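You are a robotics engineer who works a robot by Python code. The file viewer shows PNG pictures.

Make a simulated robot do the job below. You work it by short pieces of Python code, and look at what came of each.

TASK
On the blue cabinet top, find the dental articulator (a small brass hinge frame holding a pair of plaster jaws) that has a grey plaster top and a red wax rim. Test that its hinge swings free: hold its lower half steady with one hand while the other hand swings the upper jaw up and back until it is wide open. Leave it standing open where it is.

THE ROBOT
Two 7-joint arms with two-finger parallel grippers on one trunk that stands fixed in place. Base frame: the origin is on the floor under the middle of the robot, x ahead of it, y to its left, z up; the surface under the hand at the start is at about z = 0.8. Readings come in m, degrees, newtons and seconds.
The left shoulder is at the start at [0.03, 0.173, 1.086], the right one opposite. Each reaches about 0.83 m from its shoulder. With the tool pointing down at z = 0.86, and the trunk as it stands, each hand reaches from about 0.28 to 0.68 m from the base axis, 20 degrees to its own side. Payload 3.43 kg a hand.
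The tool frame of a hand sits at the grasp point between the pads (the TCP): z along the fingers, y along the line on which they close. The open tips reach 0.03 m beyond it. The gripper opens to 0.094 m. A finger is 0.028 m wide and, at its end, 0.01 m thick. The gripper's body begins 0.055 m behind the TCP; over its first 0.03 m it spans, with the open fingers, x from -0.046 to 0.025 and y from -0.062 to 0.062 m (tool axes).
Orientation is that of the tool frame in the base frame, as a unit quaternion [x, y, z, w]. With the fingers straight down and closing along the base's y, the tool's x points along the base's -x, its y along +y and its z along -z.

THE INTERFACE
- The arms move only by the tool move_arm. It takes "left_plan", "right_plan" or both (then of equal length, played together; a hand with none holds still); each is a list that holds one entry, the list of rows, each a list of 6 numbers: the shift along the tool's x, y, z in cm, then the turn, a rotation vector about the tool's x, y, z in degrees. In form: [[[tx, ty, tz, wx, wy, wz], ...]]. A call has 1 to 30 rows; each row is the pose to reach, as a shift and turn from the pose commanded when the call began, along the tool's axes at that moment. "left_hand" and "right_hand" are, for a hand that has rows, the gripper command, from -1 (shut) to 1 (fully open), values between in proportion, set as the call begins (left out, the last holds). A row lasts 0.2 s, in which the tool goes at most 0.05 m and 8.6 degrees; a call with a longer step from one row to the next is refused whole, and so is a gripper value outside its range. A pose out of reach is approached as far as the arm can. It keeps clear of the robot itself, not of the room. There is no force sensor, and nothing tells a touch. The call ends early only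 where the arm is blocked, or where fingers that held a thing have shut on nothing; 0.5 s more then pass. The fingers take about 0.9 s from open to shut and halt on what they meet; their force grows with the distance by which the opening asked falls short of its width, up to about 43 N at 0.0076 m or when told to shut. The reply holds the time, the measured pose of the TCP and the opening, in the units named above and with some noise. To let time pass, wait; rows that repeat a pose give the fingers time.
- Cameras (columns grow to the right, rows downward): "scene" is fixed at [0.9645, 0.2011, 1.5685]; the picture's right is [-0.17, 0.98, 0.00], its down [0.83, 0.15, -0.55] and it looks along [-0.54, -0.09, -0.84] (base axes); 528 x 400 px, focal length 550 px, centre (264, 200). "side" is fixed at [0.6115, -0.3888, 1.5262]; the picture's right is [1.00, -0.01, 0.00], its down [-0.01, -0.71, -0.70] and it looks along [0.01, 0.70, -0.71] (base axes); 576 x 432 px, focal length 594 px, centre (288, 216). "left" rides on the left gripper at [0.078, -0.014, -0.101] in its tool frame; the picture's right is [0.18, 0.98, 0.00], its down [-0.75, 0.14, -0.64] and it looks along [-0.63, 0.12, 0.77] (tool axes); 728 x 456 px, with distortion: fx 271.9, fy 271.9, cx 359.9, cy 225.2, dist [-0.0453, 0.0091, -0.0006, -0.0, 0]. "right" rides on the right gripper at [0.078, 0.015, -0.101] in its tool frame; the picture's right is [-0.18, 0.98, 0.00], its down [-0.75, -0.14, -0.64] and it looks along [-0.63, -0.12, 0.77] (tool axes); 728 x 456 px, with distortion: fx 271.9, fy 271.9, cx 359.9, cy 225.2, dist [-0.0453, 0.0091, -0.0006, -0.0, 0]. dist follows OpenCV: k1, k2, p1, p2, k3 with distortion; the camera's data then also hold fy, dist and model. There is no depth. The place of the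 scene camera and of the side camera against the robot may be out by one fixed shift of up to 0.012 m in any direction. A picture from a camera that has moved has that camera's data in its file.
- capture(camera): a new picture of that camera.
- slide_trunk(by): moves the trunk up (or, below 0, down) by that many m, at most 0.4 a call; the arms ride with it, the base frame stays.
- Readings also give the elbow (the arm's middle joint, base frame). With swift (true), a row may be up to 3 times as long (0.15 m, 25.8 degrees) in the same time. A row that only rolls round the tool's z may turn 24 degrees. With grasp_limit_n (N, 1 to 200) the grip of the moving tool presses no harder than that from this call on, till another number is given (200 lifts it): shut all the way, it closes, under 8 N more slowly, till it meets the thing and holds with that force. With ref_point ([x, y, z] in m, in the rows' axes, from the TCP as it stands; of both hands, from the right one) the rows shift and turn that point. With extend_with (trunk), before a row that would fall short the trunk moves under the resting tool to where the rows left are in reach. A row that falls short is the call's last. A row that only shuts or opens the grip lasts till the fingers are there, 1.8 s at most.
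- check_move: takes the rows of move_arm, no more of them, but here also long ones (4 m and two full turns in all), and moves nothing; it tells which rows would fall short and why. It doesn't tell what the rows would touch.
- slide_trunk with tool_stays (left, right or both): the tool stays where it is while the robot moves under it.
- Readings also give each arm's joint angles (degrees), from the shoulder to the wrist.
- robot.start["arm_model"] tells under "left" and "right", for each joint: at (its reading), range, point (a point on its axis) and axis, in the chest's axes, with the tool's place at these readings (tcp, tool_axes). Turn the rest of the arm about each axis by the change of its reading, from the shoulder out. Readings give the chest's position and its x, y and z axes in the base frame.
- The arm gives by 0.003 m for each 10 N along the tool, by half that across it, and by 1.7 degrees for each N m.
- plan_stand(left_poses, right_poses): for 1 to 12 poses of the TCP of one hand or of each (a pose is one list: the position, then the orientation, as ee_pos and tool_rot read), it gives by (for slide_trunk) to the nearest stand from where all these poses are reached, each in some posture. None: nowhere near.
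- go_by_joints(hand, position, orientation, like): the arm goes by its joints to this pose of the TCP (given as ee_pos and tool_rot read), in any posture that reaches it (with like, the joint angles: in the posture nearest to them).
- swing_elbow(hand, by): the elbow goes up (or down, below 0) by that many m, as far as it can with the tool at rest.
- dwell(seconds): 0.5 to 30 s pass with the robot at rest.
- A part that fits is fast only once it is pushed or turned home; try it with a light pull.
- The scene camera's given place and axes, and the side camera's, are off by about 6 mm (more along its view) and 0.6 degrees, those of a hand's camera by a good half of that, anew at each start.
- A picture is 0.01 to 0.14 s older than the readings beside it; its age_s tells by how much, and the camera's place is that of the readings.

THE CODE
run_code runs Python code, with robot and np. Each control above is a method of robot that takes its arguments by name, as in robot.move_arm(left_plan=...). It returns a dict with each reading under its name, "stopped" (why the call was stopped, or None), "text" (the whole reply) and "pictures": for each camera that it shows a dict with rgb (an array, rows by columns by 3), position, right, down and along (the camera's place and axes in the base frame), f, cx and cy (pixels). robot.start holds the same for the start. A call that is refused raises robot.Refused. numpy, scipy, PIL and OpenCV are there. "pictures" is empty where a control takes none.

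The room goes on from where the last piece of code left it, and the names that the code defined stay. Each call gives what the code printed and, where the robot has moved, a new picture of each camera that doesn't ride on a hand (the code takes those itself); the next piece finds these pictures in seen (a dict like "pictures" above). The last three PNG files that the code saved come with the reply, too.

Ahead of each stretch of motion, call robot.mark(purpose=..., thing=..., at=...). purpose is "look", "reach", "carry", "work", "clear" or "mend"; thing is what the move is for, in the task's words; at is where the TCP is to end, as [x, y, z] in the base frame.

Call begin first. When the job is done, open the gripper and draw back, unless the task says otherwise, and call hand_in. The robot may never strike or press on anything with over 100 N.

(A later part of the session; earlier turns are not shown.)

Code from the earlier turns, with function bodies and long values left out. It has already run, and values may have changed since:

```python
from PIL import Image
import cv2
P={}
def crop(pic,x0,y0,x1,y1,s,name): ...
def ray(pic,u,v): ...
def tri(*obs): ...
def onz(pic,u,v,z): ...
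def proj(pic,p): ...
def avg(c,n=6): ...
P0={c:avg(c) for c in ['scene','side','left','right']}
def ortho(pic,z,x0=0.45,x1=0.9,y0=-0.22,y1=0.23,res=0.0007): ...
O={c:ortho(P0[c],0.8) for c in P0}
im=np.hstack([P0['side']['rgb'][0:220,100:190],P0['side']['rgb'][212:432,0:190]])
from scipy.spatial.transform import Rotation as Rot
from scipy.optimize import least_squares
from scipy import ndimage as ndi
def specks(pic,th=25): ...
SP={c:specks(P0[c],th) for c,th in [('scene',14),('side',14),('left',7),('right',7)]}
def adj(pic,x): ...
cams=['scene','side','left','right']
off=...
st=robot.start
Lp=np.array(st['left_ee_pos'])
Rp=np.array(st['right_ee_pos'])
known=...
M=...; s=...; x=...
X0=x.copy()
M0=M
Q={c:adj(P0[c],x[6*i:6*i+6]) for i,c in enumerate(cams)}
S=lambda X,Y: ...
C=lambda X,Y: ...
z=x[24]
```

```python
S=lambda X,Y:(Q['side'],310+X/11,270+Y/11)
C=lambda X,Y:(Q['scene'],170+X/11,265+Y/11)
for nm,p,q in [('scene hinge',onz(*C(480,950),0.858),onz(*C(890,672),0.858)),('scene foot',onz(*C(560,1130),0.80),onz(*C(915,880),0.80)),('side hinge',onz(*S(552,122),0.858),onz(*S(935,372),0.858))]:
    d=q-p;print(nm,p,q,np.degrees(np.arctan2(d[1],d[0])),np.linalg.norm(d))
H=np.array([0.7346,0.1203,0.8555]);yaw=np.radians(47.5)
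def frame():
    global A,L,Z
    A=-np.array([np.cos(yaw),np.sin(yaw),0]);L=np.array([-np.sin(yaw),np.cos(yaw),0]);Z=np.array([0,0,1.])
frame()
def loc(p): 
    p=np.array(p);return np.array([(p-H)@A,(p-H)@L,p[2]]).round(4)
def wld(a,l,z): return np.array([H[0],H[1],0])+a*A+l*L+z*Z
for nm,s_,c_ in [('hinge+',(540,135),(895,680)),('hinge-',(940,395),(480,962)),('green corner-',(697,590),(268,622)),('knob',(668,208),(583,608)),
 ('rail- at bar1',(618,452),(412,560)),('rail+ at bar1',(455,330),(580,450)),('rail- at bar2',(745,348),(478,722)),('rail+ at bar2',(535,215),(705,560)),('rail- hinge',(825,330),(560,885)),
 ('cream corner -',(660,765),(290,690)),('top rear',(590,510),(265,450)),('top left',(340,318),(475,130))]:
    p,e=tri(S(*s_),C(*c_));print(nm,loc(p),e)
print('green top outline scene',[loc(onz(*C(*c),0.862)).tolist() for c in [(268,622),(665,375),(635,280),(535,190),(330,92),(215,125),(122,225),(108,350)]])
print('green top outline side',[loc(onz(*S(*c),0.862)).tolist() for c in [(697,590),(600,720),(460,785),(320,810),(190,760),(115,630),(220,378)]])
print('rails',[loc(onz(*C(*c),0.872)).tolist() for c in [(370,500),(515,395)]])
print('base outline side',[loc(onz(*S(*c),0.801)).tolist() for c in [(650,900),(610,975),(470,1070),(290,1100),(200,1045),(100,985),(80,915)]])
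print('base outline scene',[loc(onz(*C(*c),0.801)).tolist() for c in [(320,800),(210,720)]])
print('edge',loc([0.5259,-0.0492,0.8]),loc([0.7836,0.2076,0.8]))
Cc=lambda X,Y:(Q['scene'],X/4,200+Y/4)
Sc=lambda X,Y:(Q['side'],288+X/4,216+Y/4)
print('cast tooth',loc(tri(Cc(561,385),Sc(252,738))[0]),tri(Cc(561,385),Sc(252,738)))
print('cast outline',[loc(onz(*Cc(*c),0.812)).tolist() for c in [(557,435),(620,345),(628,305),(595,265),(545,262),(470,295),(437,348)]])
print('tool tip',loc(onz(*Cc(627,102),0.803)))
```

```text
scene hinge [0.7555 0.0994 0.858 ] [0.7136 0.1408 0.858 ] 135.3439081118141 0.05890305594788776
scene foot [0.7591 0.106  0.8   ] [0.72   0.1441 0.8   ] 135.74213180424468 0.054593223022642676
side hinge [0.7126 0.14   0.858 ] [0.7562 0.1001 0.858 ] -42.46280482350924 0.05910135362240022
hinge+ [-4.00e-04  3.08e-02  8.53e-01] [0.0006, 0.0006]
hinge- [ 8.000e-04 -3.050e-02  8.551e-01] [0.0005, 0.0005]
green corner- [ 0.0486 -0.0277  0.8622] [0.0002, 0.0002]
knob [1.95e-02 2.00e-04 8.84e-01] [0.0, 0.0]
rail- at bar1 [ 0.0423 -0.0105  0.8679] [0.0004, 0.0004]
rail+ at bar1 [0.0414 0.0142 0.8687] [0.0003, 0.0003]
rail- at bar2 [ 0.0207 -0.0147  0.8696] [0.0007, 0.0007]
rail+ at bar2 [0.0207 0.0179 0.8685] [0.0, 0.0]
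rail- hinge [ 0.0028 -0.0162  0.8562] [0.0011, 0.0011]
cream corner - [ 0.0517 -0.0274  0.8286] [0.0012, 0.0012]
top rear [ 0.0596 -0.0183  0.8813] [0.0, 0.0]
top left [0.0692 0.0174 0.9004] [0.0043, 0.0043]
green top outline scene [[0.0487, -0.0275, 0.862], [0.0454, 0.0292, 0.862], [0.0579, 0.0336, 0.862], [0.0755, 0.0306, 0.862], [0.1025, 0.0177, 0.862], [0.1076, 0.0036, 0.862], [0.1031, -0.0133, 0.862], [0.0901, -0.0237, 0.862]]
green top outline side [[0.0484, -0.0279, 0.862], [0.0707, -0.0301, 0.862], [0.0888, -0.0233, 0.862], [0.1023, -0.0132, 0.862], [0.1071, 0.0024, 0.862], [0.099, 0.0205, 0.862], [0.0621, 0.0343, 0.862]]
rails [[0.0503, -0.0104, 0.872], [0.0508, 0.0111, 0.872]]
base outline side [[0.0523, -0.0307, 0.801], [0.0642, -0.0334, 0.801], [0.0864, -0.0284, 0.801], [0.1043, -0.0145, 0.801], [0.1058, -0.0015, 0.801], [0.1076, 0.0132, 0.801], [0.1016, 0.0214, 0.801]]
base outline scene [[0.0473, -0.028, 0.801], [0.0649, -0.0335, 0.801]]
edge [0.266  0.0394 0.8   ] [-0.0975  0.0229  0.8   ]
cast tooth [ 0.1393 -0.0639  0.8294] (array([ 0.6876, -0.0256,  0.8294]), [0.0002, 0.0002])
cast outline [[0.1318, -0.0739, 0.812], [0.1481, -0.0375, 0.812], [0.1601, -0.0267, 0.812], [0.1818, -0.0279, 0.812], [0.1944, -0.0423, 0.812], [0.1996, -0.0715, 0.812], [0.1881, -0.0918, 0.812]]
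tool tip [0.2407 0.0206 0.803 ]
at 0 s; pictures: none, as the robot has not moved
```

```python
np.set_printoptions(suppress=True,precision=4,linewidth=150)
yaw=np.radians(45.9);frame()
def Rm(x,z): 
    return np.c_[x,np.cross(z,x),z]
def right_pose(back=0.0,psi=28,th=25,depth=0.049,n=-0.032,zt=0.8165):
    ps,t=np.radians([psi,th]);h=np.cos(ps)*A+np.sin(ps)*L;nn=-np.sin(ps)*A+np.cos(ps)*L
    b=np.cos(t)*h+np.sin(t)*Z;xx=np.sin(t)*h-np.cos(t)*Z
    tip=wld(0,0,zt)+depth*h+n*nn
    return tip+(0.03+back)*b,Rm(xx,-b)
def left_pose(phi=0,back=0.0,a=0.030,z=0.868,ltip=0.007):
    p=wld(a,ltip+0.03+back,z);R=Rm(-A,-L)
    T=Rot.from_rotvec(np.radians(phi)*L).as_matrix()
    return H+T@(p-H),T@R
def row(cur,tgt):
    p0,R0=cur;p,R=tgt
    return [float(v) for v in np.r_[R0.T@(p-p0)*100,np.degrees(Rot.from_matrix(R0.T@R).as_rotvec())]]
def pose(r,h): return np.array(r[h+'_ee_pos']),Rot.from_quat(r[h+'_tool_rot']).as_matrix()
cur={h:pose(st,h) for h in ('left','right')}
print(left_pose(0),left_pose(120),right_pose())
print(row(cur['left'],left_pose(0,0.07)),row(cur['right'],right_pose(0.09)))
r=robot.check_move(left_plan=[[row(cur['left'],t) for t in [left_pose(0,0.07),left_pose(0)]+[left_pose(f) for f in (30,60,90,110,130,150)]]])
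print(r['text'])
r=robot.check_move(right_plan=[[row(cur['right'],t) for t in [right_pose(0.09),right_pose()]]])
print(r['text'])
Lr=[left_pose(0,0.07),left_pose(0,0.07),left_pose(0)]+[left_pose(f) for f in (30,60,90,110,130)]
Rr=[right_pose(0.09)]+[right_pose()]*7
r=robot.check_move(left_plan=[[row(cur['left'],t) for t in Lr]],right_plan=[[row(cur['right'],t) for t in Rr]])
print(r['text']);print(r.keys())
q7=lambda t:[float(v) for v in np.r_[t[0],Rot.from_matrix(t[1]).as_quat()]]
print(robot.plan_stand(left_poses=[q7(t) for t in Lr[1:]],right_poses=[q7(t) for t in Rr[:2]])['text'])
```

```text
(array([0.6872, 0.1245, 0.868 ]), array([[ 0.6959,  0.    ,  0.7181],
       [ 0.7181,  0.    , -0.6959],
       [ 0.    ,  1.    ,  0.    ]])) (array([0.726 , 0.1646, 0.8752]), array([[-0.348 ,  0.6027,  0.7181],
       [-0.3591,  0.6219, -0.6959],
       [-0.866 , -0.5   ,  0.    ]])) (array([0.6719, 0.0664, 0.8292]), array([[-0.4022, -0.3074,  0.8624],
       [-0.1299,  0.9516,  0.2786],
       [-0.9063,  0.    , -0.4226]]))
[-19.818310224156942, -13.478111969751803, 25.01000000000001, -42.449329954056694, -100.24749420831529, 100.24749420831529] [-11.839668195019264, 14.082482979283261, 22.078580859111618, -10.08479970830695, -64.45387861019987, -15.82996465024809]
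every row is in reach
every row is in reach
every row is in reach
dict_keys(['stopped', 'text', 'every row is in reach', 'pictures'])
by: -0.2
at 0 s; pictures: scene, side
```

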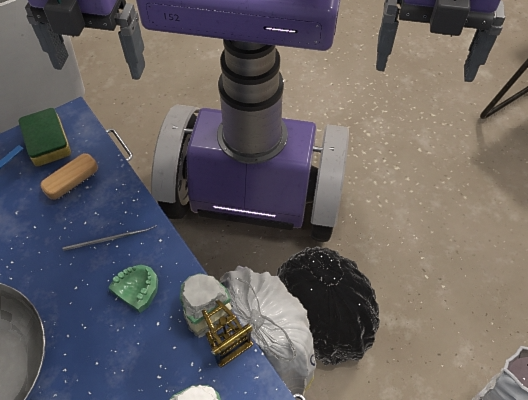

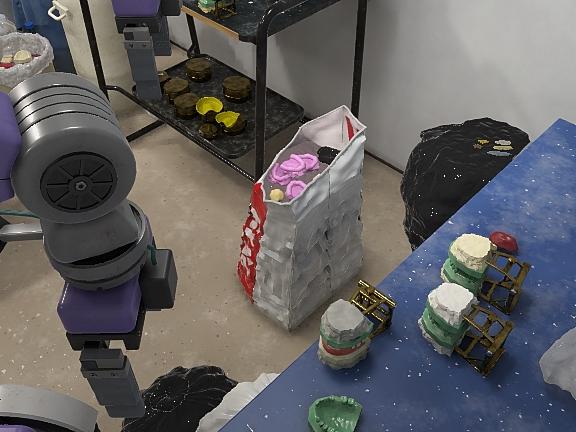

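```python
AM=st['arm_model']
def fk(h,q,chest):
    m=AM[h];R=np.eye(3);t=np.zeros(3);pts=[];axs=[]
    for i in range(7):
        ax=np.array(m['axis'][i]);ax=ax/np.linalg.norm(ax);p=np.array(m['point'][i])
        pts.append(R@p+t+chest);axs.append(R@ax)
        Ri=Rot.from_rotvec(ax*np.radians(q[i]-m['at'][i])).as_matrix()
        t=t+R@(p-Ri@p);R=R@Ri
    return R@np.array(m['tcp'])+t+chest,R@np.array(m['tool_axes']).T,np.array(pts),np.array(axs)
def ik(h,q,tgt,chest):
    q=np.array(q,float);rg=np.array(AM[h]['range'])
    for k in range(60):
        p,R,pts,axs=fk(h,q,chest)
        e=np.r_[tgt[0]-p,0.3*Rot.from_matrix(tgt[1]@R.T).as_rotvec()]
        J=np.r_[np.cross(axs,p-pts).T,0.3*axs.T]
        q=np.clip(q+np.degrees(J.T@np.linalg.solve(J@J.T+1e-4*np.eye(6),e)),rg[:,0],rg[:,1])
        if np.linalg.norm(e)<1e-5:break
    return q,np.linalg.norm(e),pts
def interp(a,b,s):
    return a[0]+(b[0]-a[0])*s,a[1]@Rot.from_rotvec(s*Rot.from_matrix(a[1].T@b[1]).as_rotvec()).as_matrix()
for dz in (0,-0.12):
    ch=np.array(st['chest position'])+[0,0,dz]
    for h,T in (('left',[left_pose(0,0.06),left_pose(0)]+[left_pose(f) for f in (45,90,120,150)]),('right',[right_pose(0.08),right_pose()])):
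        q=st[h+'_joint angles'];prev=(cur[h][0]+[0,0,dz],cur[h][1])
        for k,t in enumerate(T):
            for j,s_ in enumerate(np.linspace(0,1,21)[1:]):
                q,e,pts=ik(h,q,interp(prev,t,s_),ch)
                if j==19 or (k==0 and j%5==4): print(dz,h,k,q.round(0),round(e,4),'elb',pts[3].round(2),'wr',pts[5].round(2))
            prev=t
```

```text
0 left 0 [  4.  12.  -0. 112. -40.  33.  -5.] 0.0 elb [0.13 0.28 1.37] wr [0.4  0.26 1.24]
0 left 0 [  25.   24.   18.  123. -163.   21.   84.] 0.0 elb [0.18 0.32 1.33] wr [0.38 0.25 1.12]
0 left 0 [  70.   84.   75.  112. -164.   25.   -5.] 0.0 elb [0.17 0.45 1.01] wr [0.41 0.27 0.98]
0 left 0 [  59.   96.   68.   76. -164.  -24.  -39.] 0.0 elb [0.22 0.4  0.96] wr [0.5  0.31 0.87]
0 left 1 [  48.   99.   69.   64. -164.  -25.  -38.] 0.0 elb [0.27 0.35 0.96] wr [0.54 0.27 0.87]
0 left 2 [  44.   92.   61.   61. -147.  -29.    1.] 0.0 elb [0.28 0.35 0.99] wr [0.55 0.28 0.89]
0 left 3 [  38.   89.   50.   52. -136.  -38.   45.] 0.0 elb [0.3  0.34 1.01] wr [0.57 0.3  0.89]
0 left 4 [  34.   90.   44.   43. -131.  -44.   77.] 0.0 elb [0.31 0.32 1.01] wr [0.58 0.31 0.88]
0 left 5 [  31.   93.   38.   34. -128.  -49.  109.] 0.0 elb [0.32 0.29 0.99] wr [0.58 0.31 0.86]
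0 right 0 [-20.  30.  -2.  99. -29.  44.  32.] 0.0 elb [ 0.21 -0.2   1.35] wr [ 0.45 -0.07  1.23]
0 right 0 [-32.  38. -17. 107. -47.  13.  51.] 0.0 elb [ 0.23 -0.15  1.34] wr [ 0.43 -0.05  1.15]
0 right 0 [-57.  67. -53. 109. -33. -26.  60.] 0.0 elb [0.22 0.02 1.27] wr [ 0.42 -0.03  1.05]
0 right 0 [-59.  91. -58. 101.  -4. -45.  53.] 0.0 elb [0.22 0.08 1.15] wr [ 0.43 -0.01  0.95]
0 right 1 [-48.  98. -59.  77.  -4. -34.  53.] 0.0 elb [0.26 0.05 1.1 ] wr [0.5  0.01 0.92]
-0.12 left 0 [  4.  10.   1. 109. -37.  38.  -8.] 0.0 elb [0.12 0.28 1.26] wr [0.4  0.26 1.15]
-0.12 left 0 [  15.   15.    9.  121. -149.   11.   76.] 0.0 elb [0.15 0.3  1.24] wr [0.38 0.25 1.06]
-0.12 left 0 [  66.   62.   73.  115. -164.   23.   17.] 0.0 elb [0.18 0.46 1.01] wr [0.41 0.27 0.95]
-0.12 left 0 [  59.   82.   73.   88. -164.  -16.  -26.] 0.0 elb [0.22 0.43 0.91] wr [0.5  0.31 0.87]
-0.12 left 1 [  49.   85.   72.   77. -164.  -15.  -26.] 0.0 elb [0.27 0.39 0.91] wr [0.54 0.27 0.87]
-0.12 left 2 [  45.   78.   64.   73. -144.  -21.    9.] 0.0 elb [0.28 0.38 0.95] wr [0.55 0.28 0.89]
-0.12 left 3 [  39.   73.   52.   65. -131.  -30.   50.] 0.0 elb [0.29 0.36 0.97] wr [0.57 0.3  0.89]
-0.12 left 4 [  36.   73.   45.   60. -125.  -35.   79.] 0.0 elb [0.3  0.35 0.98] wr [0.58 0.31 0.88]
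-0.12 left 5 [  33.   74.   39.   56. -121.  -39.  108.] 0.0 elb [0.31 0.34 0.97] wr [0.58 0.31 0.86]
-0.12 right 0 [-20.  28.  -1.  96. -28.  49.  30.] 0.0 elb [ 0.2  -0.21  1.24] wr [ 0.45 -0.07  1.14]
-0.12 right 0 [-28.  31.  -9. 104. -43.  24.  44.] 0.0 elb [ 0.21 -0.18  1.24] wr [ 0.43 -0.05  1.09]
-0.12 right 0 [-59.  51. -51. 108. -52. -13.  68.] 0.0 elb [ 0.19 -0.04  1.21] wr [ 0.42 -0.03  1.02]
-0.12 right 0 [-65.  76. -65. 106. -21. -38.  59.] 0.0 elb [0.19 0.06 1.12] wr [ 0.43 -0.01  0.95]
-0.12 right 1 [-54.  83. -61.  86. -22. -30.  62.] 0.0 elb [0.24 0.05 1.07] wr [0.5  0.01 0.92]
at 0 s; pictures: none, as the robot has not moved
```

```python
ch=np.array(st['chest position'])
def ik_near(h,tgt,q0,qs,w=(1.5,1,1.5,1,1,0.5,0.5)):
    def f(q):
        p,R,_,_=fk(h,q,ch)
        return np.r_[(tgt[0]-p)*1e5,3e4*Rot.from_matrix(tgt[1]@R.T).as_rotvec(),(q-q0)*np.array(w)]
    return least_squares(f,np.array(qs,float)).x
CAM={'left':np.array([0.078,-0.014,-0.101]),'right':np.array([0.078,0.015,-0.101])}
pre={'left':left_pose(0,0.055),'right':right_pose(0.08)}
qs={'left':[5,70,0,75,40,-60,120],'right':[-15,60,0,100,0,-30,0]}
QT={};ROWS={}
for h in pre:
    q0=np.array(st[h+'_joint angles']);QT[h]=ik_near(h,pre[h],q0,qs[h]);print(h,QT[h].round(1))
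    qq=q0.copy();ROWS[h]=[]
    N=24
    for i in range(1,N+1):
        s_=i/N
        p,R,pts,_=fk(h,q0+(QT[h]-q0)*s_,ch)
        qq,e,_=ik(h,qq,(p,R),ch)
        ROWS[h].append(row(cur[h],(p,R)))
        if i%3==0: print('  tcp',loc(p),'cam',loc(p+R@CAM[h]),'elb',pts[3].round(2),qq.round(0))
    q=QT[h]
    for t in ([left_pose(f) for f in (0,30,60,90,120,150)] if h=='left' else [right_pose()]):
        q,e,pts=ik(h,q,t,ch);print('   ->',q.round(0),round(e,4),pts[3].round(2))
```

```text
left [ 32.7  72.7  16.1  74.9  91.4  54.9 107.6]
  tcp [0.0925 0.2906 1.077 ] cam [0.1455 0.3311 1.1867] elb [0.18 0.29 1.35] [ 7. 22. -1. 87. -6. 73. 12.]
  tcp [0.1104 0.2417 1.0435] cam [0.144  0.2752 1.1628] elb [0.21 0.3  1.32] [10. 29. -0. 86.  9. 70. 24.]
  tcp [0.1213 0.1968 1.0173] cam [0.1265 0.2258 1.1423] elb [0.24 0.31 1.29] [12. 36.  0. 84. 25. 68. 37.]
  tcp [0.1221 0.1574 0.9955] cam [0.0924 0.1877 1.1166] elb [0.26 0.32 1.26] [15. 43.  2. 82. 39. 67. 51.]
  tcp [0.1114 0.1252 0.9739] cam [0.0469 0.165  1.0775] elb [0.28 0.33 1.22] [19. 50.  4. 80. 54. 65. 65.]
  tcp [0.0899 0.1024 0.948 ] cam [0.0002 0.1598 1.0197] elb [0.3  0.33 1.18] [22. 58.  6. 78. 68. 63. 79.]
  tcp [0.061  0.091  0.9137] cam [-0.0351  0.1708  0.9433] elb [0.3  0.34 1.13] [26. 65.  9. 77. 81. 60. 93.]
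  tcp [0.03  0.092 0.868] cam [-0.048  0.193  0.854] elb [0.3  0.35 1.09] [ 31.  72.  13.  75.  94.  57. 108.]
   -> [ 27.  78.  17.  64.  92.  51. 112.] 0.0 [0.32 0.31 1.07]
   -> [ 26.  77.  17.  63.  90.  51. 145.] 0.0 [0.32 0.31 1.08]
   -> [ 25.  77.  14.  59.  90.  52. 172.] 0.0398 [0.33 0.31 1.08]
   -> [ 23.  80.  10.  52.  90.  55. 172.] 0.2241 [0.33 0.3  1.07]
   -> [ 22.  84.   6.  44.  90.  57. 172.] 0.4071 [0.33 0.28 1.05]
   -> [ 22.  88.   4.  36.  90.  59. 172.] 0.5829 [0.33 0.27 1.02]
right [-19.4  66.2  -5.6 101.1   7.7 -47.  -18.1]
  tcp [0.2879 0.0384 1.0475] cam [0.3532 0.0999 1.1395] elb [ 0.22 -0.2   1.34] [-15.  33.   2.  89. -19.  57.  21.]
  tcp [0.2422 0.0457 1.0104] cam [0.3253 0.1037 1.0895] elb [ 0.24 -0.19  1.33] [-14.  38.   5.  91. -19.  43.  18.]
  tcp [0.2036 0.0517 0.9776] cam [0.3    0.1084 1.0407] elb [ 0.26 -0.18  1.31] [-13.  43.   5.  93. -20.  28.  17.]
  tcp [0.1731 0.0551 0.9484] cam [0.2784 0.113  0.9938] elb [ 0.28 -0.16  1.29] [-14.  47.   3.  94. -23.  13.  18.]
  tcp [0.1517 0.0552 0.9224] cam [0.2615 0.1163 0.9492] elb [ 0.29 -0.15  1.28] [-20.  52.  -5.  96. -24.  -3.  20.]
  tcp [0.14   0.0523 0.8994] cam [0.2504 0.1175 0.9075] elb [ 0.3  -0.14  1.26] [-28.  58. -17.  98. -18. -19.  20.]
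  tcp [0.1383 0.0473 0.8794] cam [0.246  0.1165 0.8691] elb [ 0.31 -0.13  1.23] [-35.  65. -25.  99.  -8. -33.  16.]
  tcp [0.1463 0.0416 0.863 ] cam [0.2492 0.1132 0.835 ] elb [ 0.32 -0.11  1.21] [-39.  72. -31. 101.   3. -45.  11.]
   -> [-18.  78.  -6.  77.   8. -35. -19.] 0.0 [ 0.34 -0.1   1.15]
at 0 s; pictures: none, as the robot has not moved
```

```python
h='left'
q0=np.array(st[h+'_joint angles']);QT[h]=ik_near(h,pre[h],q0,[32,72,16,75,-89,-55,-72],w=(1.5,1,2.5,1,1,0.5,0.5));print(h,QT[h].round(1))
for i in range(1,13):
    p,R,pts,_=fk(h,q0+(QT[h]-q0)*i/12,ch)
    print('  tcp',loc(p),'cam',loc(p+R@CAM[h]),'elb',pts[3].round(2),R[:,2].round(2))
q=QT[h]
for t in [left_pose(f) for f in (0,30,60,90,120,150)]:
    q,e,pts=ik(h,q,t,ch);print('   ->',q.round(0),round(e,4),pts[3].round(2))
print('sack top',tri((Q['side'],277,195),(Q['left'],480,144)))
```

```text
left [ 19.2  71.6  -6.2  75.  -72.6 -68.7 -69.8]
  tcp [0.0256 0.3189 1.0894] cam [0.0977 0.3778 1.1778] elb [0.17 0.29 1.36] [ 0.14  0.07 -0.99]
  tcp [-0.0163  0.2946  1.0628] cam [0.0588 0.3666 1.1379] elb [0.19 0.29 1.34] [ 0.28  0.12 -0.95]
  tcp [-0.0521  0.269   1.0385] cam [0.021  0.3544 1.1005] elb [0.21 0.29 1.33] [ 0.41  0.15 -0.9 ]
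  tcp [-0.0803  0.2421  1.0159] cam [-0.0142  0.3403  1.0656] elb [0.23 0.29 1.31] [ 0.54  0.15 -0.83]
  tcp [-0.0995  0.214   0.9944] cam [-0.0451  0.3237  1.0331] elb [0.25 0.3  1.29] [ 0.66  0.11 -0.75]
  tcp [-0.1088  0.1856  0.9736] cam [-0.07    0.3045  1.0027] elb [0.27 0.3  1.27] [ 0.75  0.05 -0.66]
  tcp [-0.1078  0.1582  0.9532] cam [-0.0876  0.2833  0.974 ] elb [0.28 0.3  1.24] [ 0.83 -0.05 -0.56]
  tcp [-0.0965  0.1334  0.9333] cam [-0.0968  0.2611  0.9468] elb [0.3  0.3  1.22] [ 0.87 -0.17 -0.46]
  tcp [-0.0755  0.1128  0.9142] cam [-0.097   0.2392  0.9211] elb [0.31 0.3  1.19] [ 0.88 -0.31 -0.36]
  tcp [-0.0462  0.0981  0.8965] cam [-0.0884  0.2194  0.8969] elb [0.32 0.3  1.17] [ 0.86 -0.45 -0.25]
  tcp [-0.0102  0.0908  0.8809] cam [-0.0715  0.2034  0.8744] elb [0.32 0.3  1.14] [ 0.8  -0.58 -0.13]
  tcp [0.03  0.092 0.868] cam [-0.048  0.193  0.854] elb [0.33 0.3  1.11] [ 0.72 -0.7  -0.  ]
   -> [ 15.  77.  -5.  64. -71. -63. -65.] 0.0 [0.34 0.27 1.09]
   -> [ 17.  76.  -2.  63. -74. -61. -33.] 0.0 [0.34 0.28 1.1 ]
   -> [ 18.  77.  -1.  59. -78. -60.   1.] 0.0 [0.34 0.28 1.09]
   -> [ 19.  80.  -0.  52. -81. -60.  35.] 0.0 [0.34 0.28 1.07]
   -> [ 20.  84.  -0.  43. -84. -60.  71.] 0.0 [0.33 0.28 1.05]
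   -> [ 20.  89.  -1.  34. -86. -60. 105.] 0.0 [0.33 0.27 1.02]
sack top (array([0.5885, 0.6541, 0.5401]), [0.0006, 0.0006])
at 0 s; pictures: none, as the robot has not moved
```

```python
fl=lambda v:[float(t) for t in v]
robot.mark(purpose='reach',thing='upper jaw of the articulator',at=fl(pre['left'][0]))
r=robot.go_by_joints(hand='left',position=q7(pre['left'])[:3],orientation=q7(pre['left'])[3:],like=fl(QT['left']))
print(r['text'])
if r['stopped'] is None:
    robot.mark(purpose='reach',thing='lower half of the articulator',at=fl(pre['right'][0]))
    r=robot.go_by_joints(hand='right',position=q7(pre['right'])[:3],orientation=q7(pre['right'])[3:],like=fl(QT['right']))
    print(r['text'])
r1=r
P1={c:avg(c,4) for c in cams}
crop(P1['left'],0,0,728,456,2,'a.png');crop(P1['right'],0,0,728,456,2,'b.png')
```

```text
t: 3.7
left_ee_pos: [0.647, 0.1621, 0.8692]
left_tool_rot: [0.651, 0.276, 0.276, 0.651]
left_opening: 0.0941
left_joint angles: [19.0, 71.5, -6.2, 75.4, -72.2, -68.7, -70.3]
left_elbow: [0.33, 0.2973, 1.1158]
right_ee_pos: [0.4762, -0.0999, 1.088]
right_tool_rot: [-0.001, 1.0, 0.0, 0.0]
right_opening: 0.094
right_joint angles: [-17.5, 28.3, -0.1, 87.4, -20.1, 71.7, 25.0]
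right_elbow: [0.203, -0.2123, 1.354]
trunk travel left (down, up): [-0.203, 0.207]
chest position: [-0.0005, -0.001, 1.0856]
chest axes: [[1.0, 0.0, 0.0], [0.0, 1.0, 0.0002], [0.0, -0.0002, 1.0]]
t: 6.8
left_ee_pos: [0.6473, 0.1624, 0.8692]
left_tool_rot: [0.651, 0.276, 0.276, 0.651]
left_opening: 0.0941
left_joint angles: [19.0, 71.4, -6.2, 75.4, -72.2, -68.6, -70.1]
left_elbow: [0.33, 0.2973, 1.1158]
right_ee_pos: [0.6029, 0.044, 0.8637]
right_tool_rot: [-0.131, 0.833, 0.084, 0.531]
right_opening: 0.094
right_joint angles: [-19.4, 65.9, -5.8, 101.4, 7.4, -46.9, -17.8]
right_elbow: [0.3202, -0.1133, 1.2137]
trunk travel left (down, up): [-0.203, 0.207]
chest position: [-0.0004, -0.0008, 1.0852]
chest axes: [[1.0, 0.0, -0.0001], [0.0, 1.0, 0.0], [0.0001, 0.0, 1.0]]
at 7 s; pictures: scene, side, a.png, b.png
```

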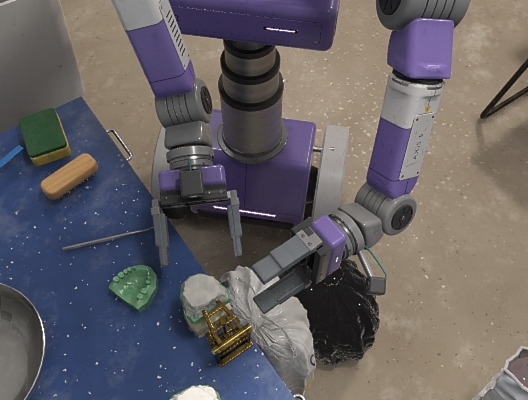

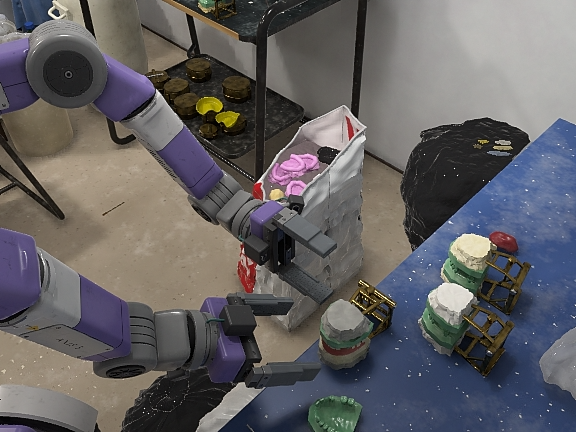

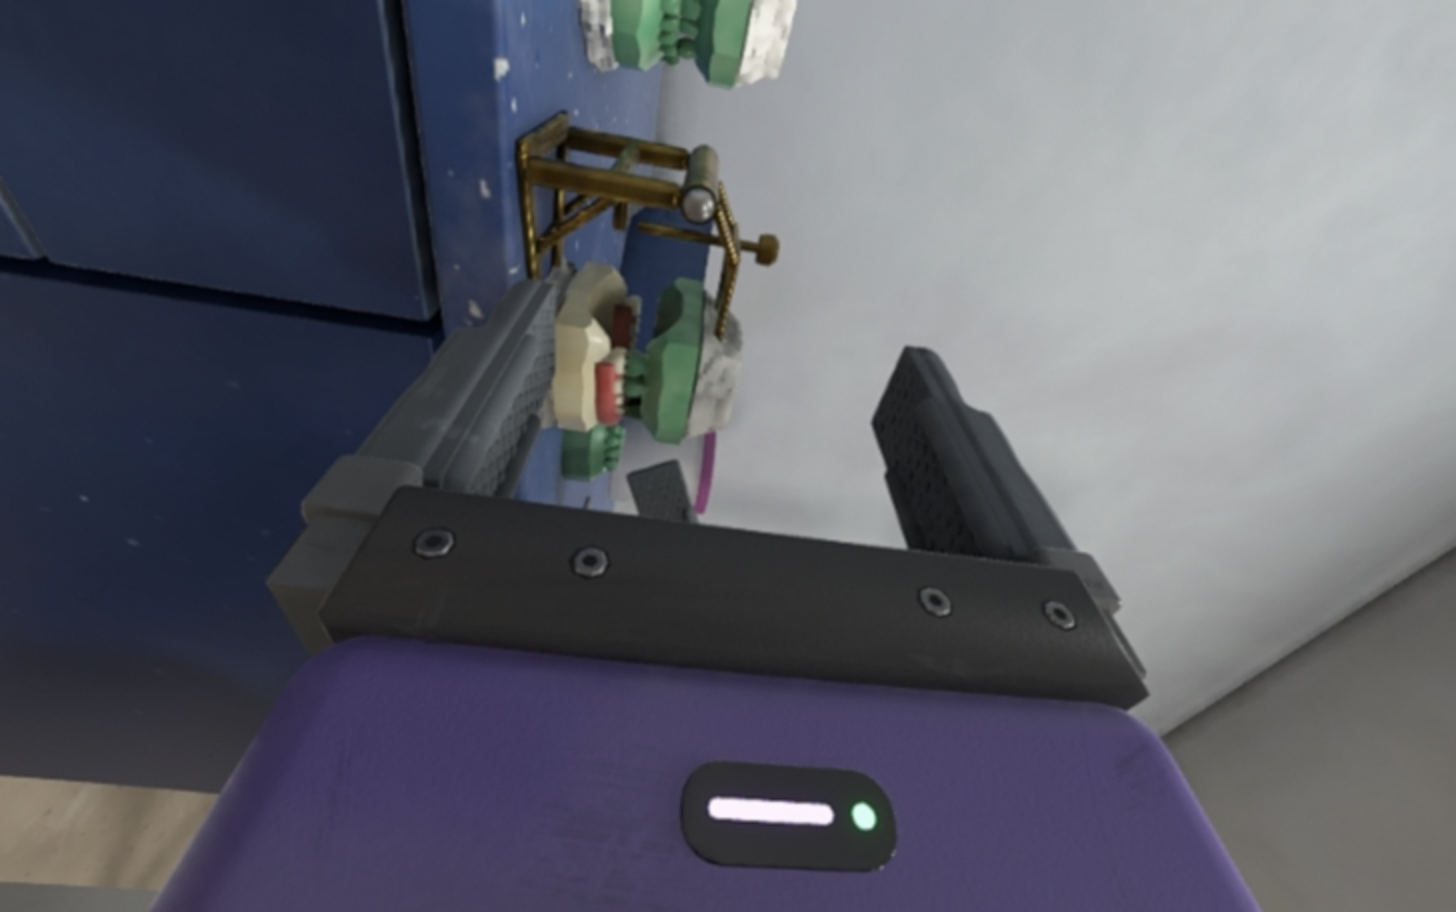

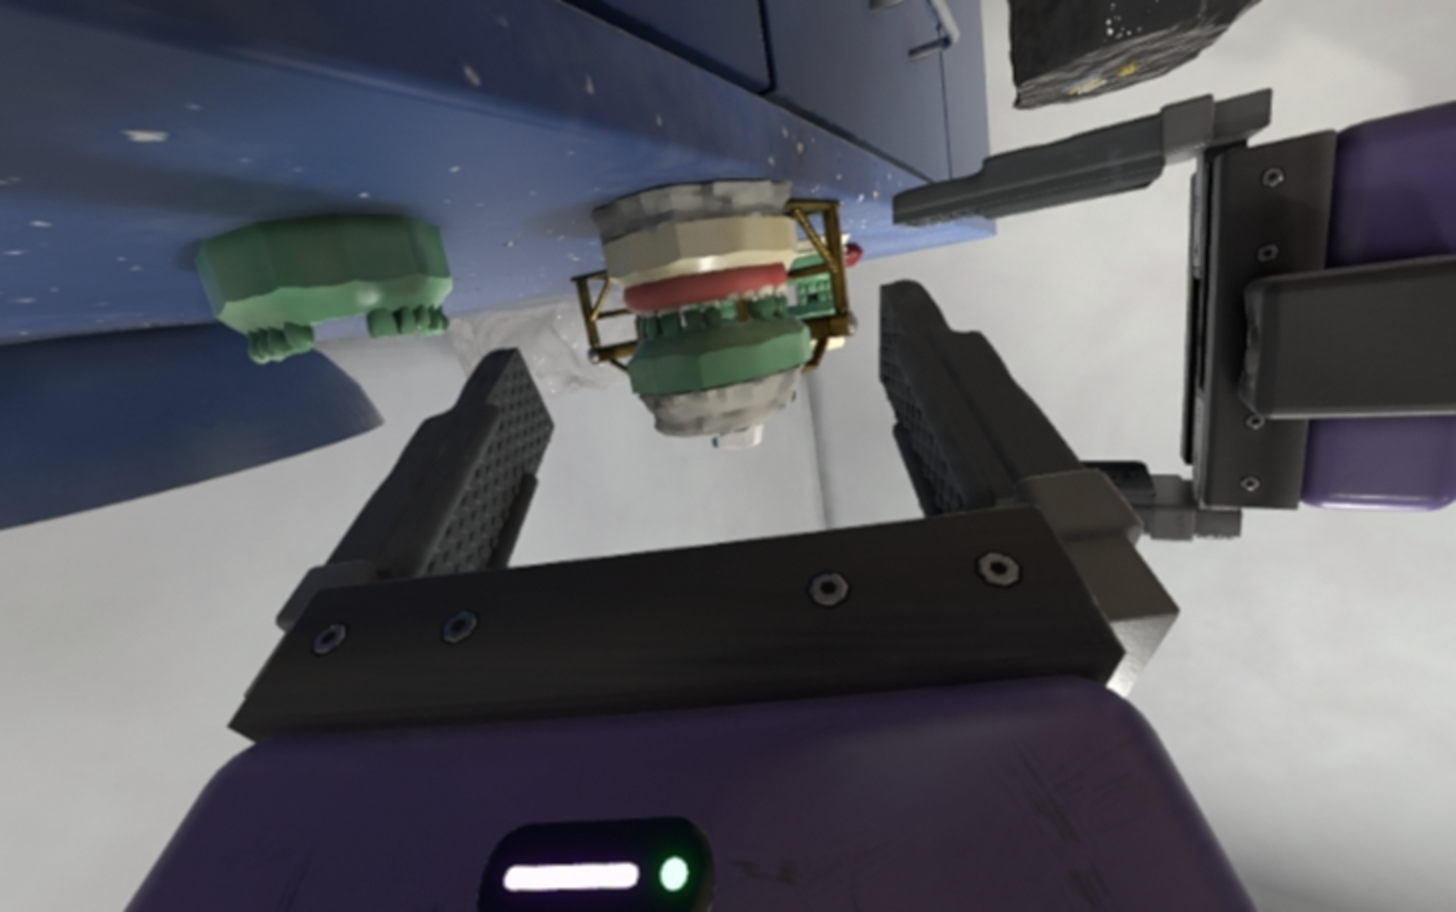

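```python
crop(P1['left'],240,45,400,265,6,'a.png');crop(P1['right'],240,80,480,230,6,'b.png');crop(P1['scene'],145,205,395,375,6,'c.png')
```

```text
at 7 s; pictures: a.png, b.png, c.png
```

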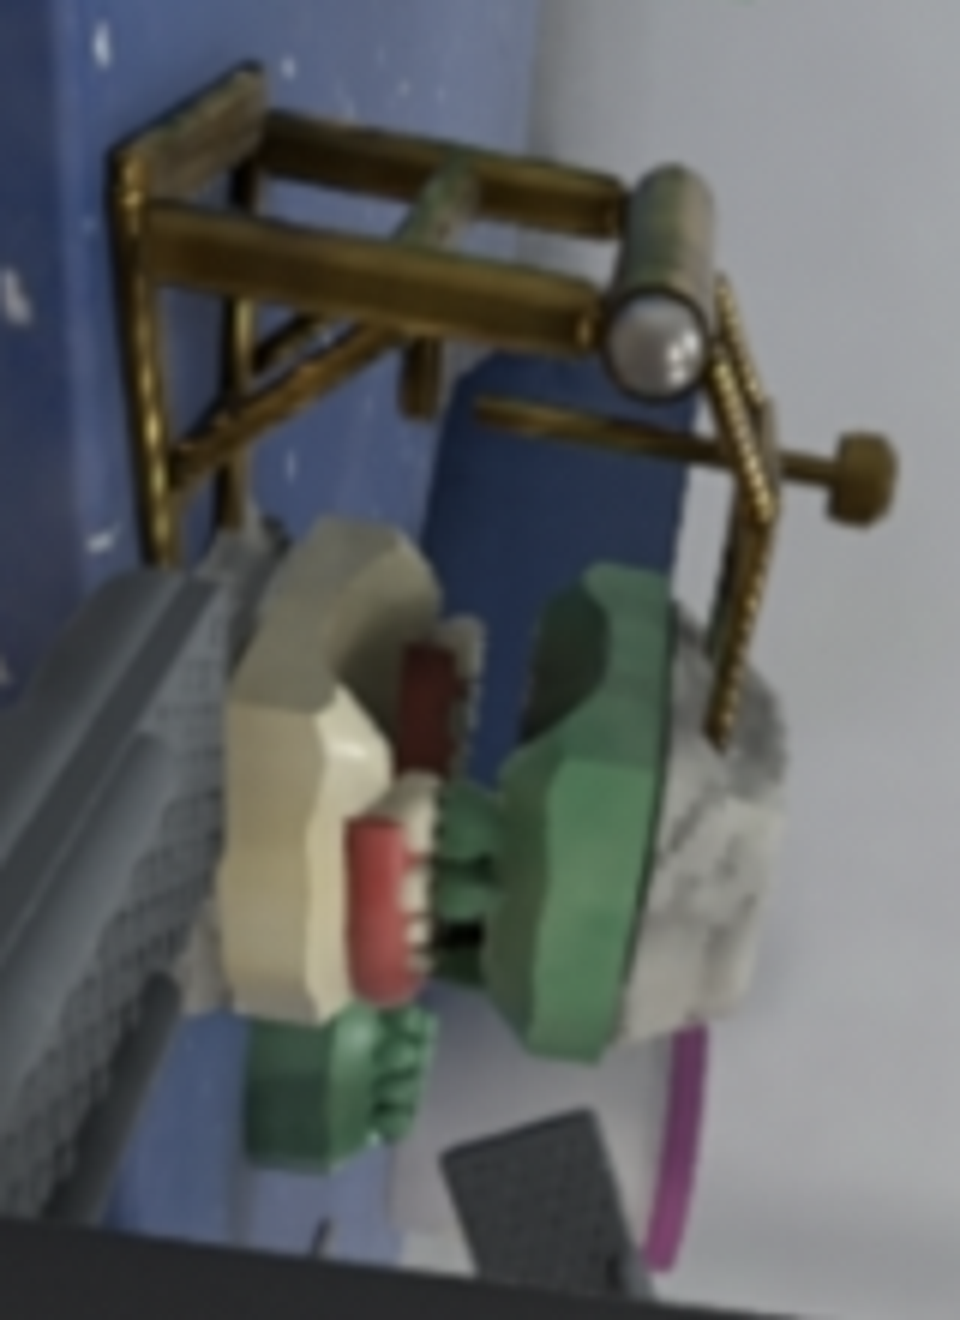

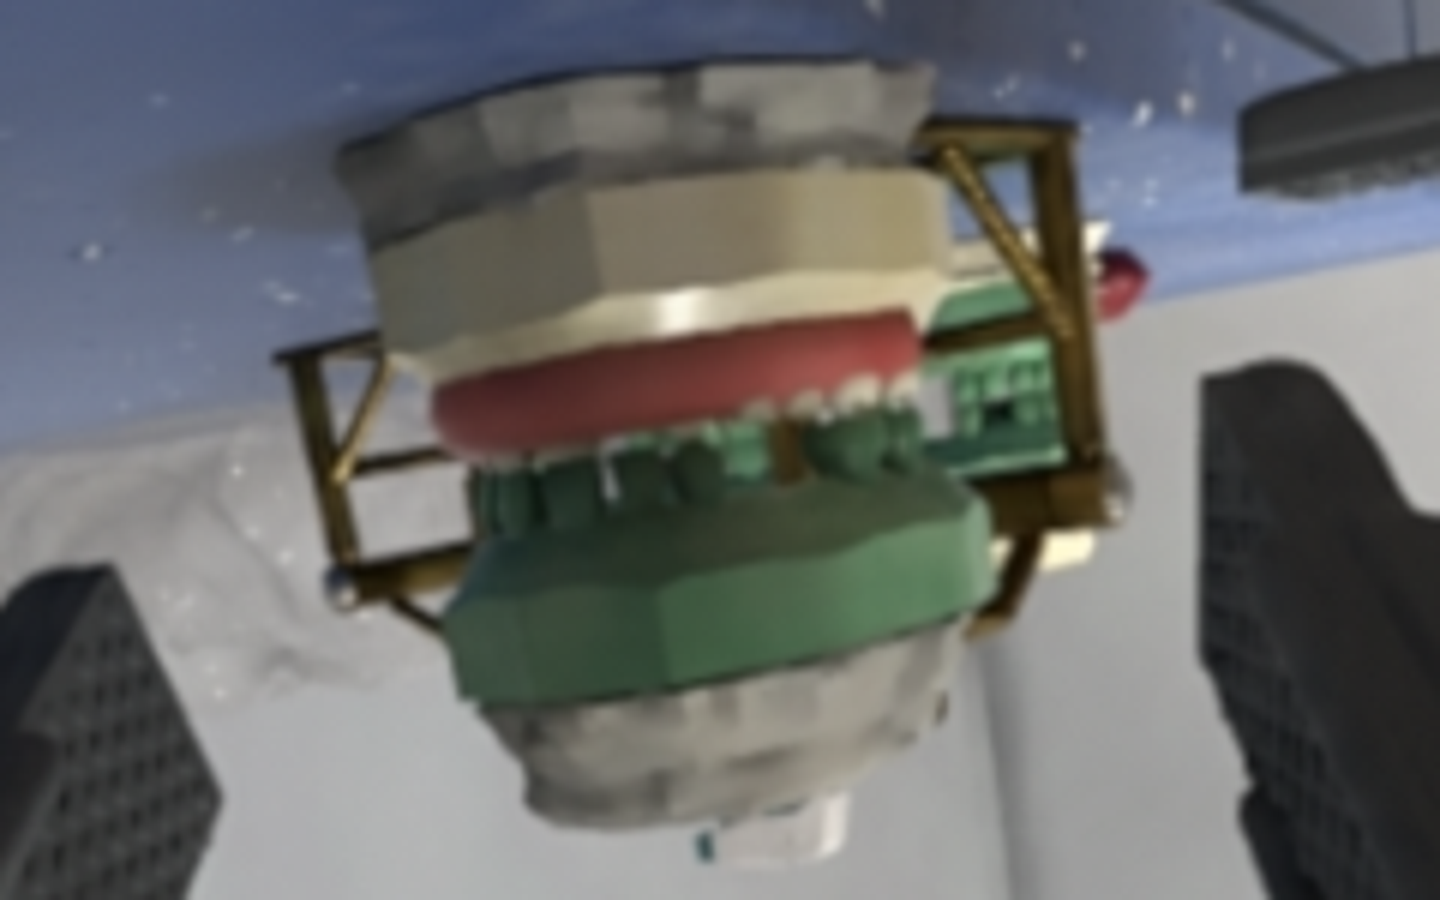

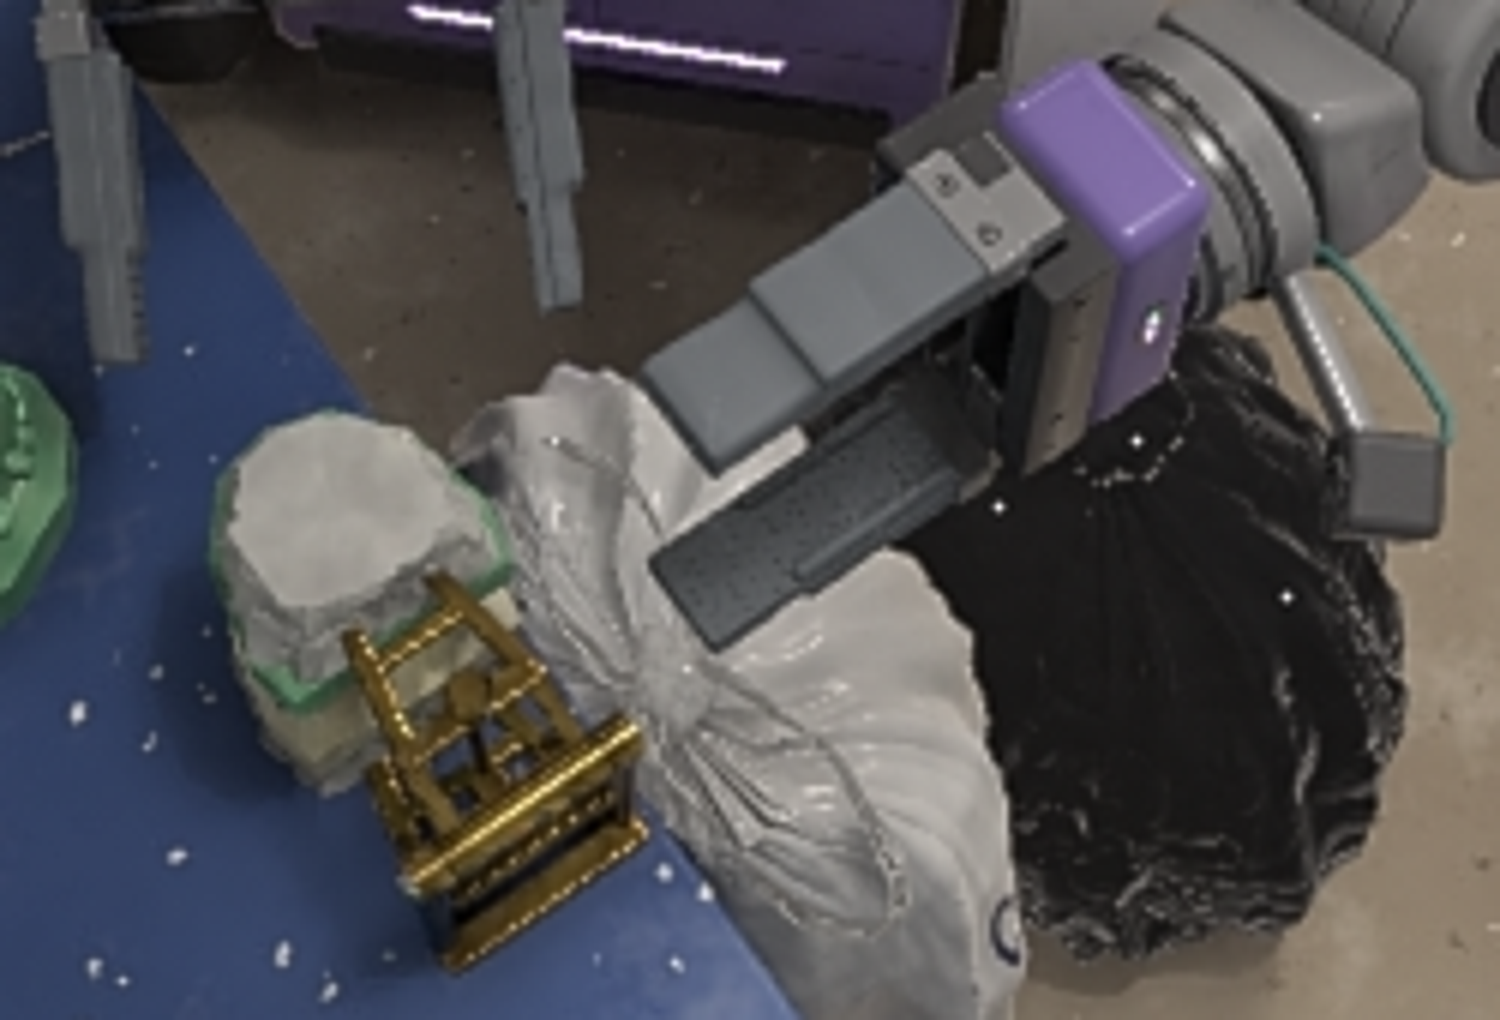

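```python
crop(P1['side'],235,185,405,395,6,'a.png')
```

```text
at 7 s; pictures: a.png
```

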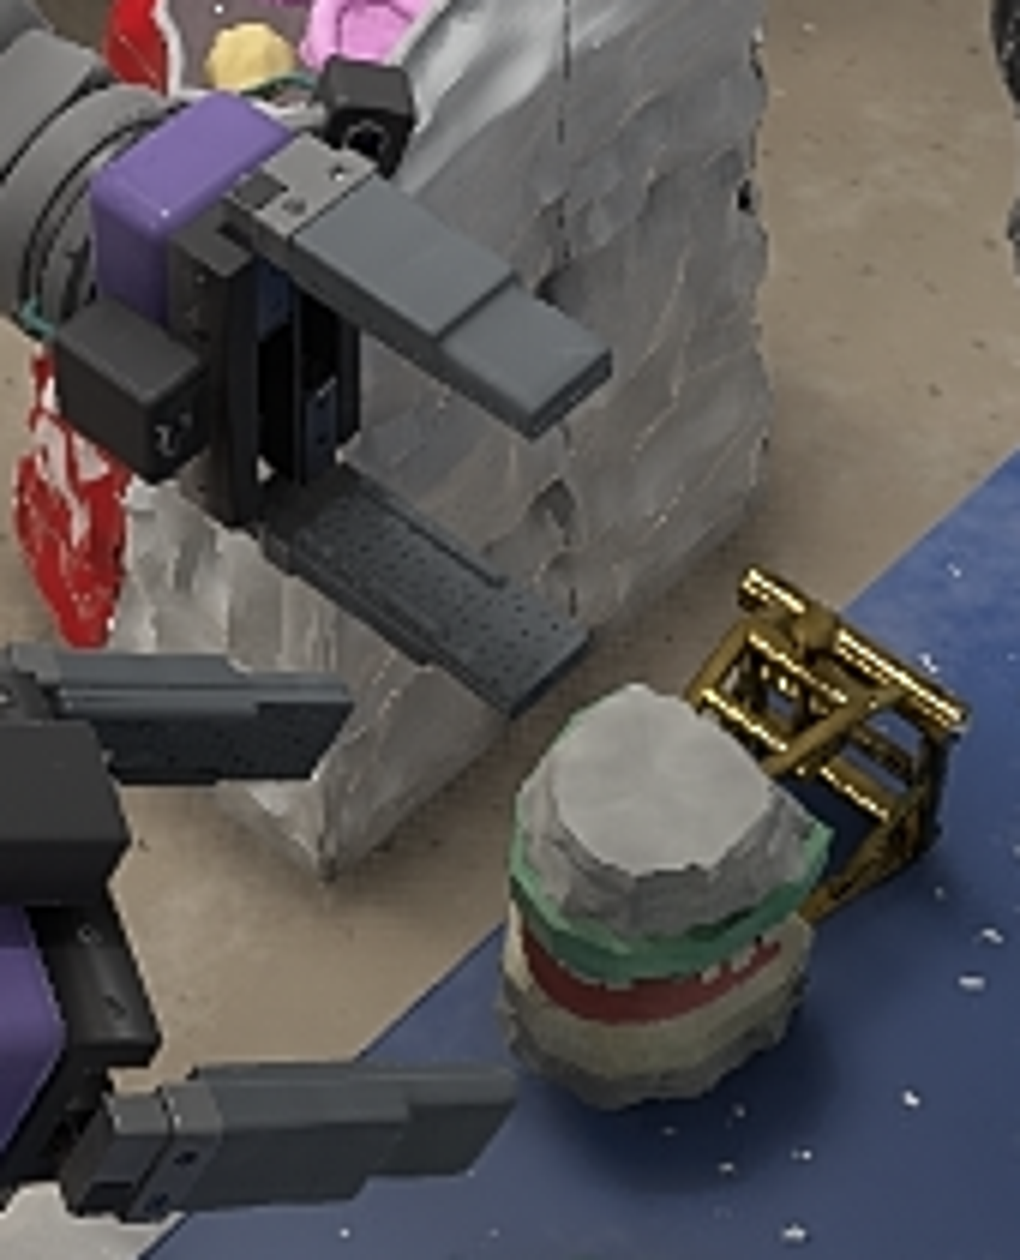

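```python
sc6=lambda X,Y:('scene',145+X/6,205+Y/6);sd6=lambda X,Y:('side',235+X/6,185+Y/6)
sc11=lambda X,Y:('scene',170+X/11,265+Y/11);sd11=lambda X,Y:('side',310+X/11,270+Y/11)
lf=lambda X,Y:('left',240+X/6,45+Y/6);rt=lambda X,Y:('right',240+X/6,80+Y/6)
tips=[('left',-1,-1,[sc6(650,562),sd6(510,708),rt(1240,190)]),('left',1,-1,[sc6(718,643),sd6(590,636),lf(222,578)]),
('left',-1,1,[sd6(530,440),('left',436.5,211.5)]),('left',1,1,[sd6(612,372),sc6(718,478),('left',453,173.5)]),
('right',1,-1,[rt(110,563),lf(440,1155)]),('right',-1,-1,[rt(222,798),lf(590,1106),sc6(148,360),sd6(513,1068)]),
('right',1,1,[rt(1200,378),sd6(313,778)]),('right',-1,1,[rt(1200,660),sc6(540,312),sd6(353,703)])]
F={'hinge+':[lf(655,345),rt(1108,492),sd11(540,138),sc11(890,682)],'hinge-':[lf(670,203),sd11(935,392),sc11(485,960)],
'knob':[lf(865,478),sc11(583,614),sd11(668,218)],'green-':[lf(668,575),sc11(268,622),sd11(697,590)],'green+':[lf(650,765),sc11(665,375),rt(992,600)],
'foot+':[lf(112,155),rt(1080,124),sc11(917,878)],'foot-':[lf(252,63),sc11(560,1132)],'bend+':[lf(760,518),rt(1005,612),sc11(712,563),sd11(538,213)],
'bend-':[lf(760,410),sc11(478,722),sd11(745,348)],'railend+':[lf(718,748),sc11(515,395)],
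'cream+':[lf(320,708),rt(950,272),sc11(680,470)]}
cur1={h:pose(r1,h) for h in ('left','right')}
def cal(c,pic,x):
    i=cams.index(c);v=x[6*i:6*i+6]
    if i>=2:
        B=np.c_[pic['right'],pic['down'],pic['along']]@np.c_[P0[c]['right'],P0[c]['down'],P0[c]['along']].T
        v=np.r_[B@v[:3],B@v[3:]]
    return adj(pic,v)
def tri2(obs):
    A_=np.zeros((3,3));b=np.zeros(3)
    for pic,u,v in obs:
        o,d=ray(pic,u,v);w=(pic['f']/np.linalg.norm(o-H))**2;M=(np.eye(3)-np.outer(d,d))*w;A_+=M;b+=M@o
    return np.linalg.solve(A_,b)
def res2(x):
    Q={c:cal(c,P0[c],x) for c in cams};Q1={c:cal(c,P1[c],x) for c in cams};r=[]
    for h,sx,sy,obs in tips:
        p=cur1[h][0]+cur1[h][1]@np.array([sx*x[25],sy*x[26],x[27]])
        for c,u,v in obs: r+=list((proj(Q1[c],p)[0]-(u,v))/0.8)
    for k,obs in F.items():
        p=tri2([(Q1[c],u,v) for c,u,v in obs])
        for c,u,v in obs: r+=list((proj(Q1[c],p)[0]-(u,v))/0.8)
    for c,i,j in M0:
        o,d=ray(Q['scene'],*SP['scene'][i,:2]);p=o+d*(x[24]-o[2])/d[2]
        e=(proj(Q[c],p)[0]-SP[c][j,:2])/1.2
        r+=list(e/np.sqrt(np.sqrt(1+e@e)))
    for c,uv,p in known: r+=list((proj(Q[c],p)[0]-uv)/1.5)
    for i,c in enumerate(cams):
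        s=(0.008,0.6) if i<2 else (0.003,0.35)
        r+=list(x[6*i:6*i+3]/s[0])+list(np.degrees(x[6*i+3:6*i+6])/s[1])
    r+=list((x[25:28]-[0.0135,0.047,0.03])/0.001)
    return np.array(r)
s=least_squares(res2,np.r_[X0,0.0135,0.047,0.03],x_scale=0.01);X1=s.x
print(np.c_[X1[:24].reshape(4,6)[:,:3]*1000,np.degrees(X1[:24].reshape(4,6)[:,3:])].round(2),X1[24:]);print((s.fun[:110]*0.8).round(1))
Q1={c:cal(c,P1[c],X1) for c in cams}
FP={k:tri2([(Q1[c],u,v) for c,u,v in obs]) for k,obs in F.items()}
for k,p in FP.items(): print(k,p,loc(p))
for k in ('hinge','green','foot','bend'):
    d=FP[k+'+']-FP[k+'-'];print(k,np.degrees(np.arctan2(d[1],d[0]))-90)
```

```text
[[-2.58  0.01 -1.94  0.08 -0.41 -0.01]
 [-4.09  8.2  -6.47 -0.29  0.19 -0.2 ]
 [-0.54  0.96  3.69 -0.48 -0.04 -0.16]
 [ 3.4   5.48 -0.75 -0.19 -0.15  0.16]] [0.8014 0.0137 0.0485 0.0296]
[-0.3 -1.   0.8 -1.  -0.4  2.1 -0.5  0.1 -0.2 -0.1  0.6  0.2  0.1  0.  -0.3 -0.4 -0.2  0.1 -0.4 -0.3  0.6 -0.9 -0.2 -0.  -0.3 -0.  -0.2  0.3 -0.
  0.9 -2.1 -0.1 -1.5 -0.4  0.5 -0.4 -1.5  0.8  0.4 -1.5  0.8 -0.6 -0.1  0.3 -0.2  0.3  0.7  0.   1.1  0.4 -0.2 -0.4  0.2  0.2 -0.5  0.4  0.2  0.7
  0.1  0.   0.1  0.1 -0.1  0.3  0.2 -0.   0.2  0.2 -0.4  0.4  0.8 -0.1 -0.1 -0.6 -0.2 -1.5 -0.6 -0.2 -0.3  0.6  0.2 -0.3 -0.  -0.  -0.1 -0.1 -0.4
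  0.1 -0.2  0.5  0.2  0.2 -0.1 -0.2  0.   0.8  0.9  0.5  1.   0.3 -0.1 -0.4 -0.1 -0.8 -0.5  0.7  0.3  1.1 -0.1  1.2]
hinge+ [0.7139 0.1396 0.8544] [0.0006 0.0283 0.8544]
hinge- [0.757  0.0993 0.854 ] [-0.0005 -0.0307  0.854 ]
knob [0.7223 0.1053 0.8823] [ 0.0193 -0.0016  0.8823]
green- [0.7229 0.0651 0.8618] [ 0.0478 -0.03    0.8618]
green+ [0.6822 0.1054 0.8619] [0.0472 0.0272 0.8619]
foot+ [0.7204 0.1438 0.801 ] [-0.007   0.0265  0.801 ]
foot- [0.7605 0.1053 0.8015] [-0.0073 -0.0291  0.8015]
bend+ [0.7087 0.1176 0.8689] [0.02   0.0167 0.8689]
bend- [0.7333 0.0952 0.8693] [ 0.0189 -0.0165  0.8693]
railend+ [0.6911 0.089  0.8702] [0.0528 0.0095 0.8702]
cream+ [0.6818 0.1053 0.8226] [0.0475 0.0275 0.8226]
hinge 46.96479766820758
green 45.313065344653154
foot 46.170847305386786
bend 47.795959871287465
at 7 s; pictures: none, as the robot has not moved
```

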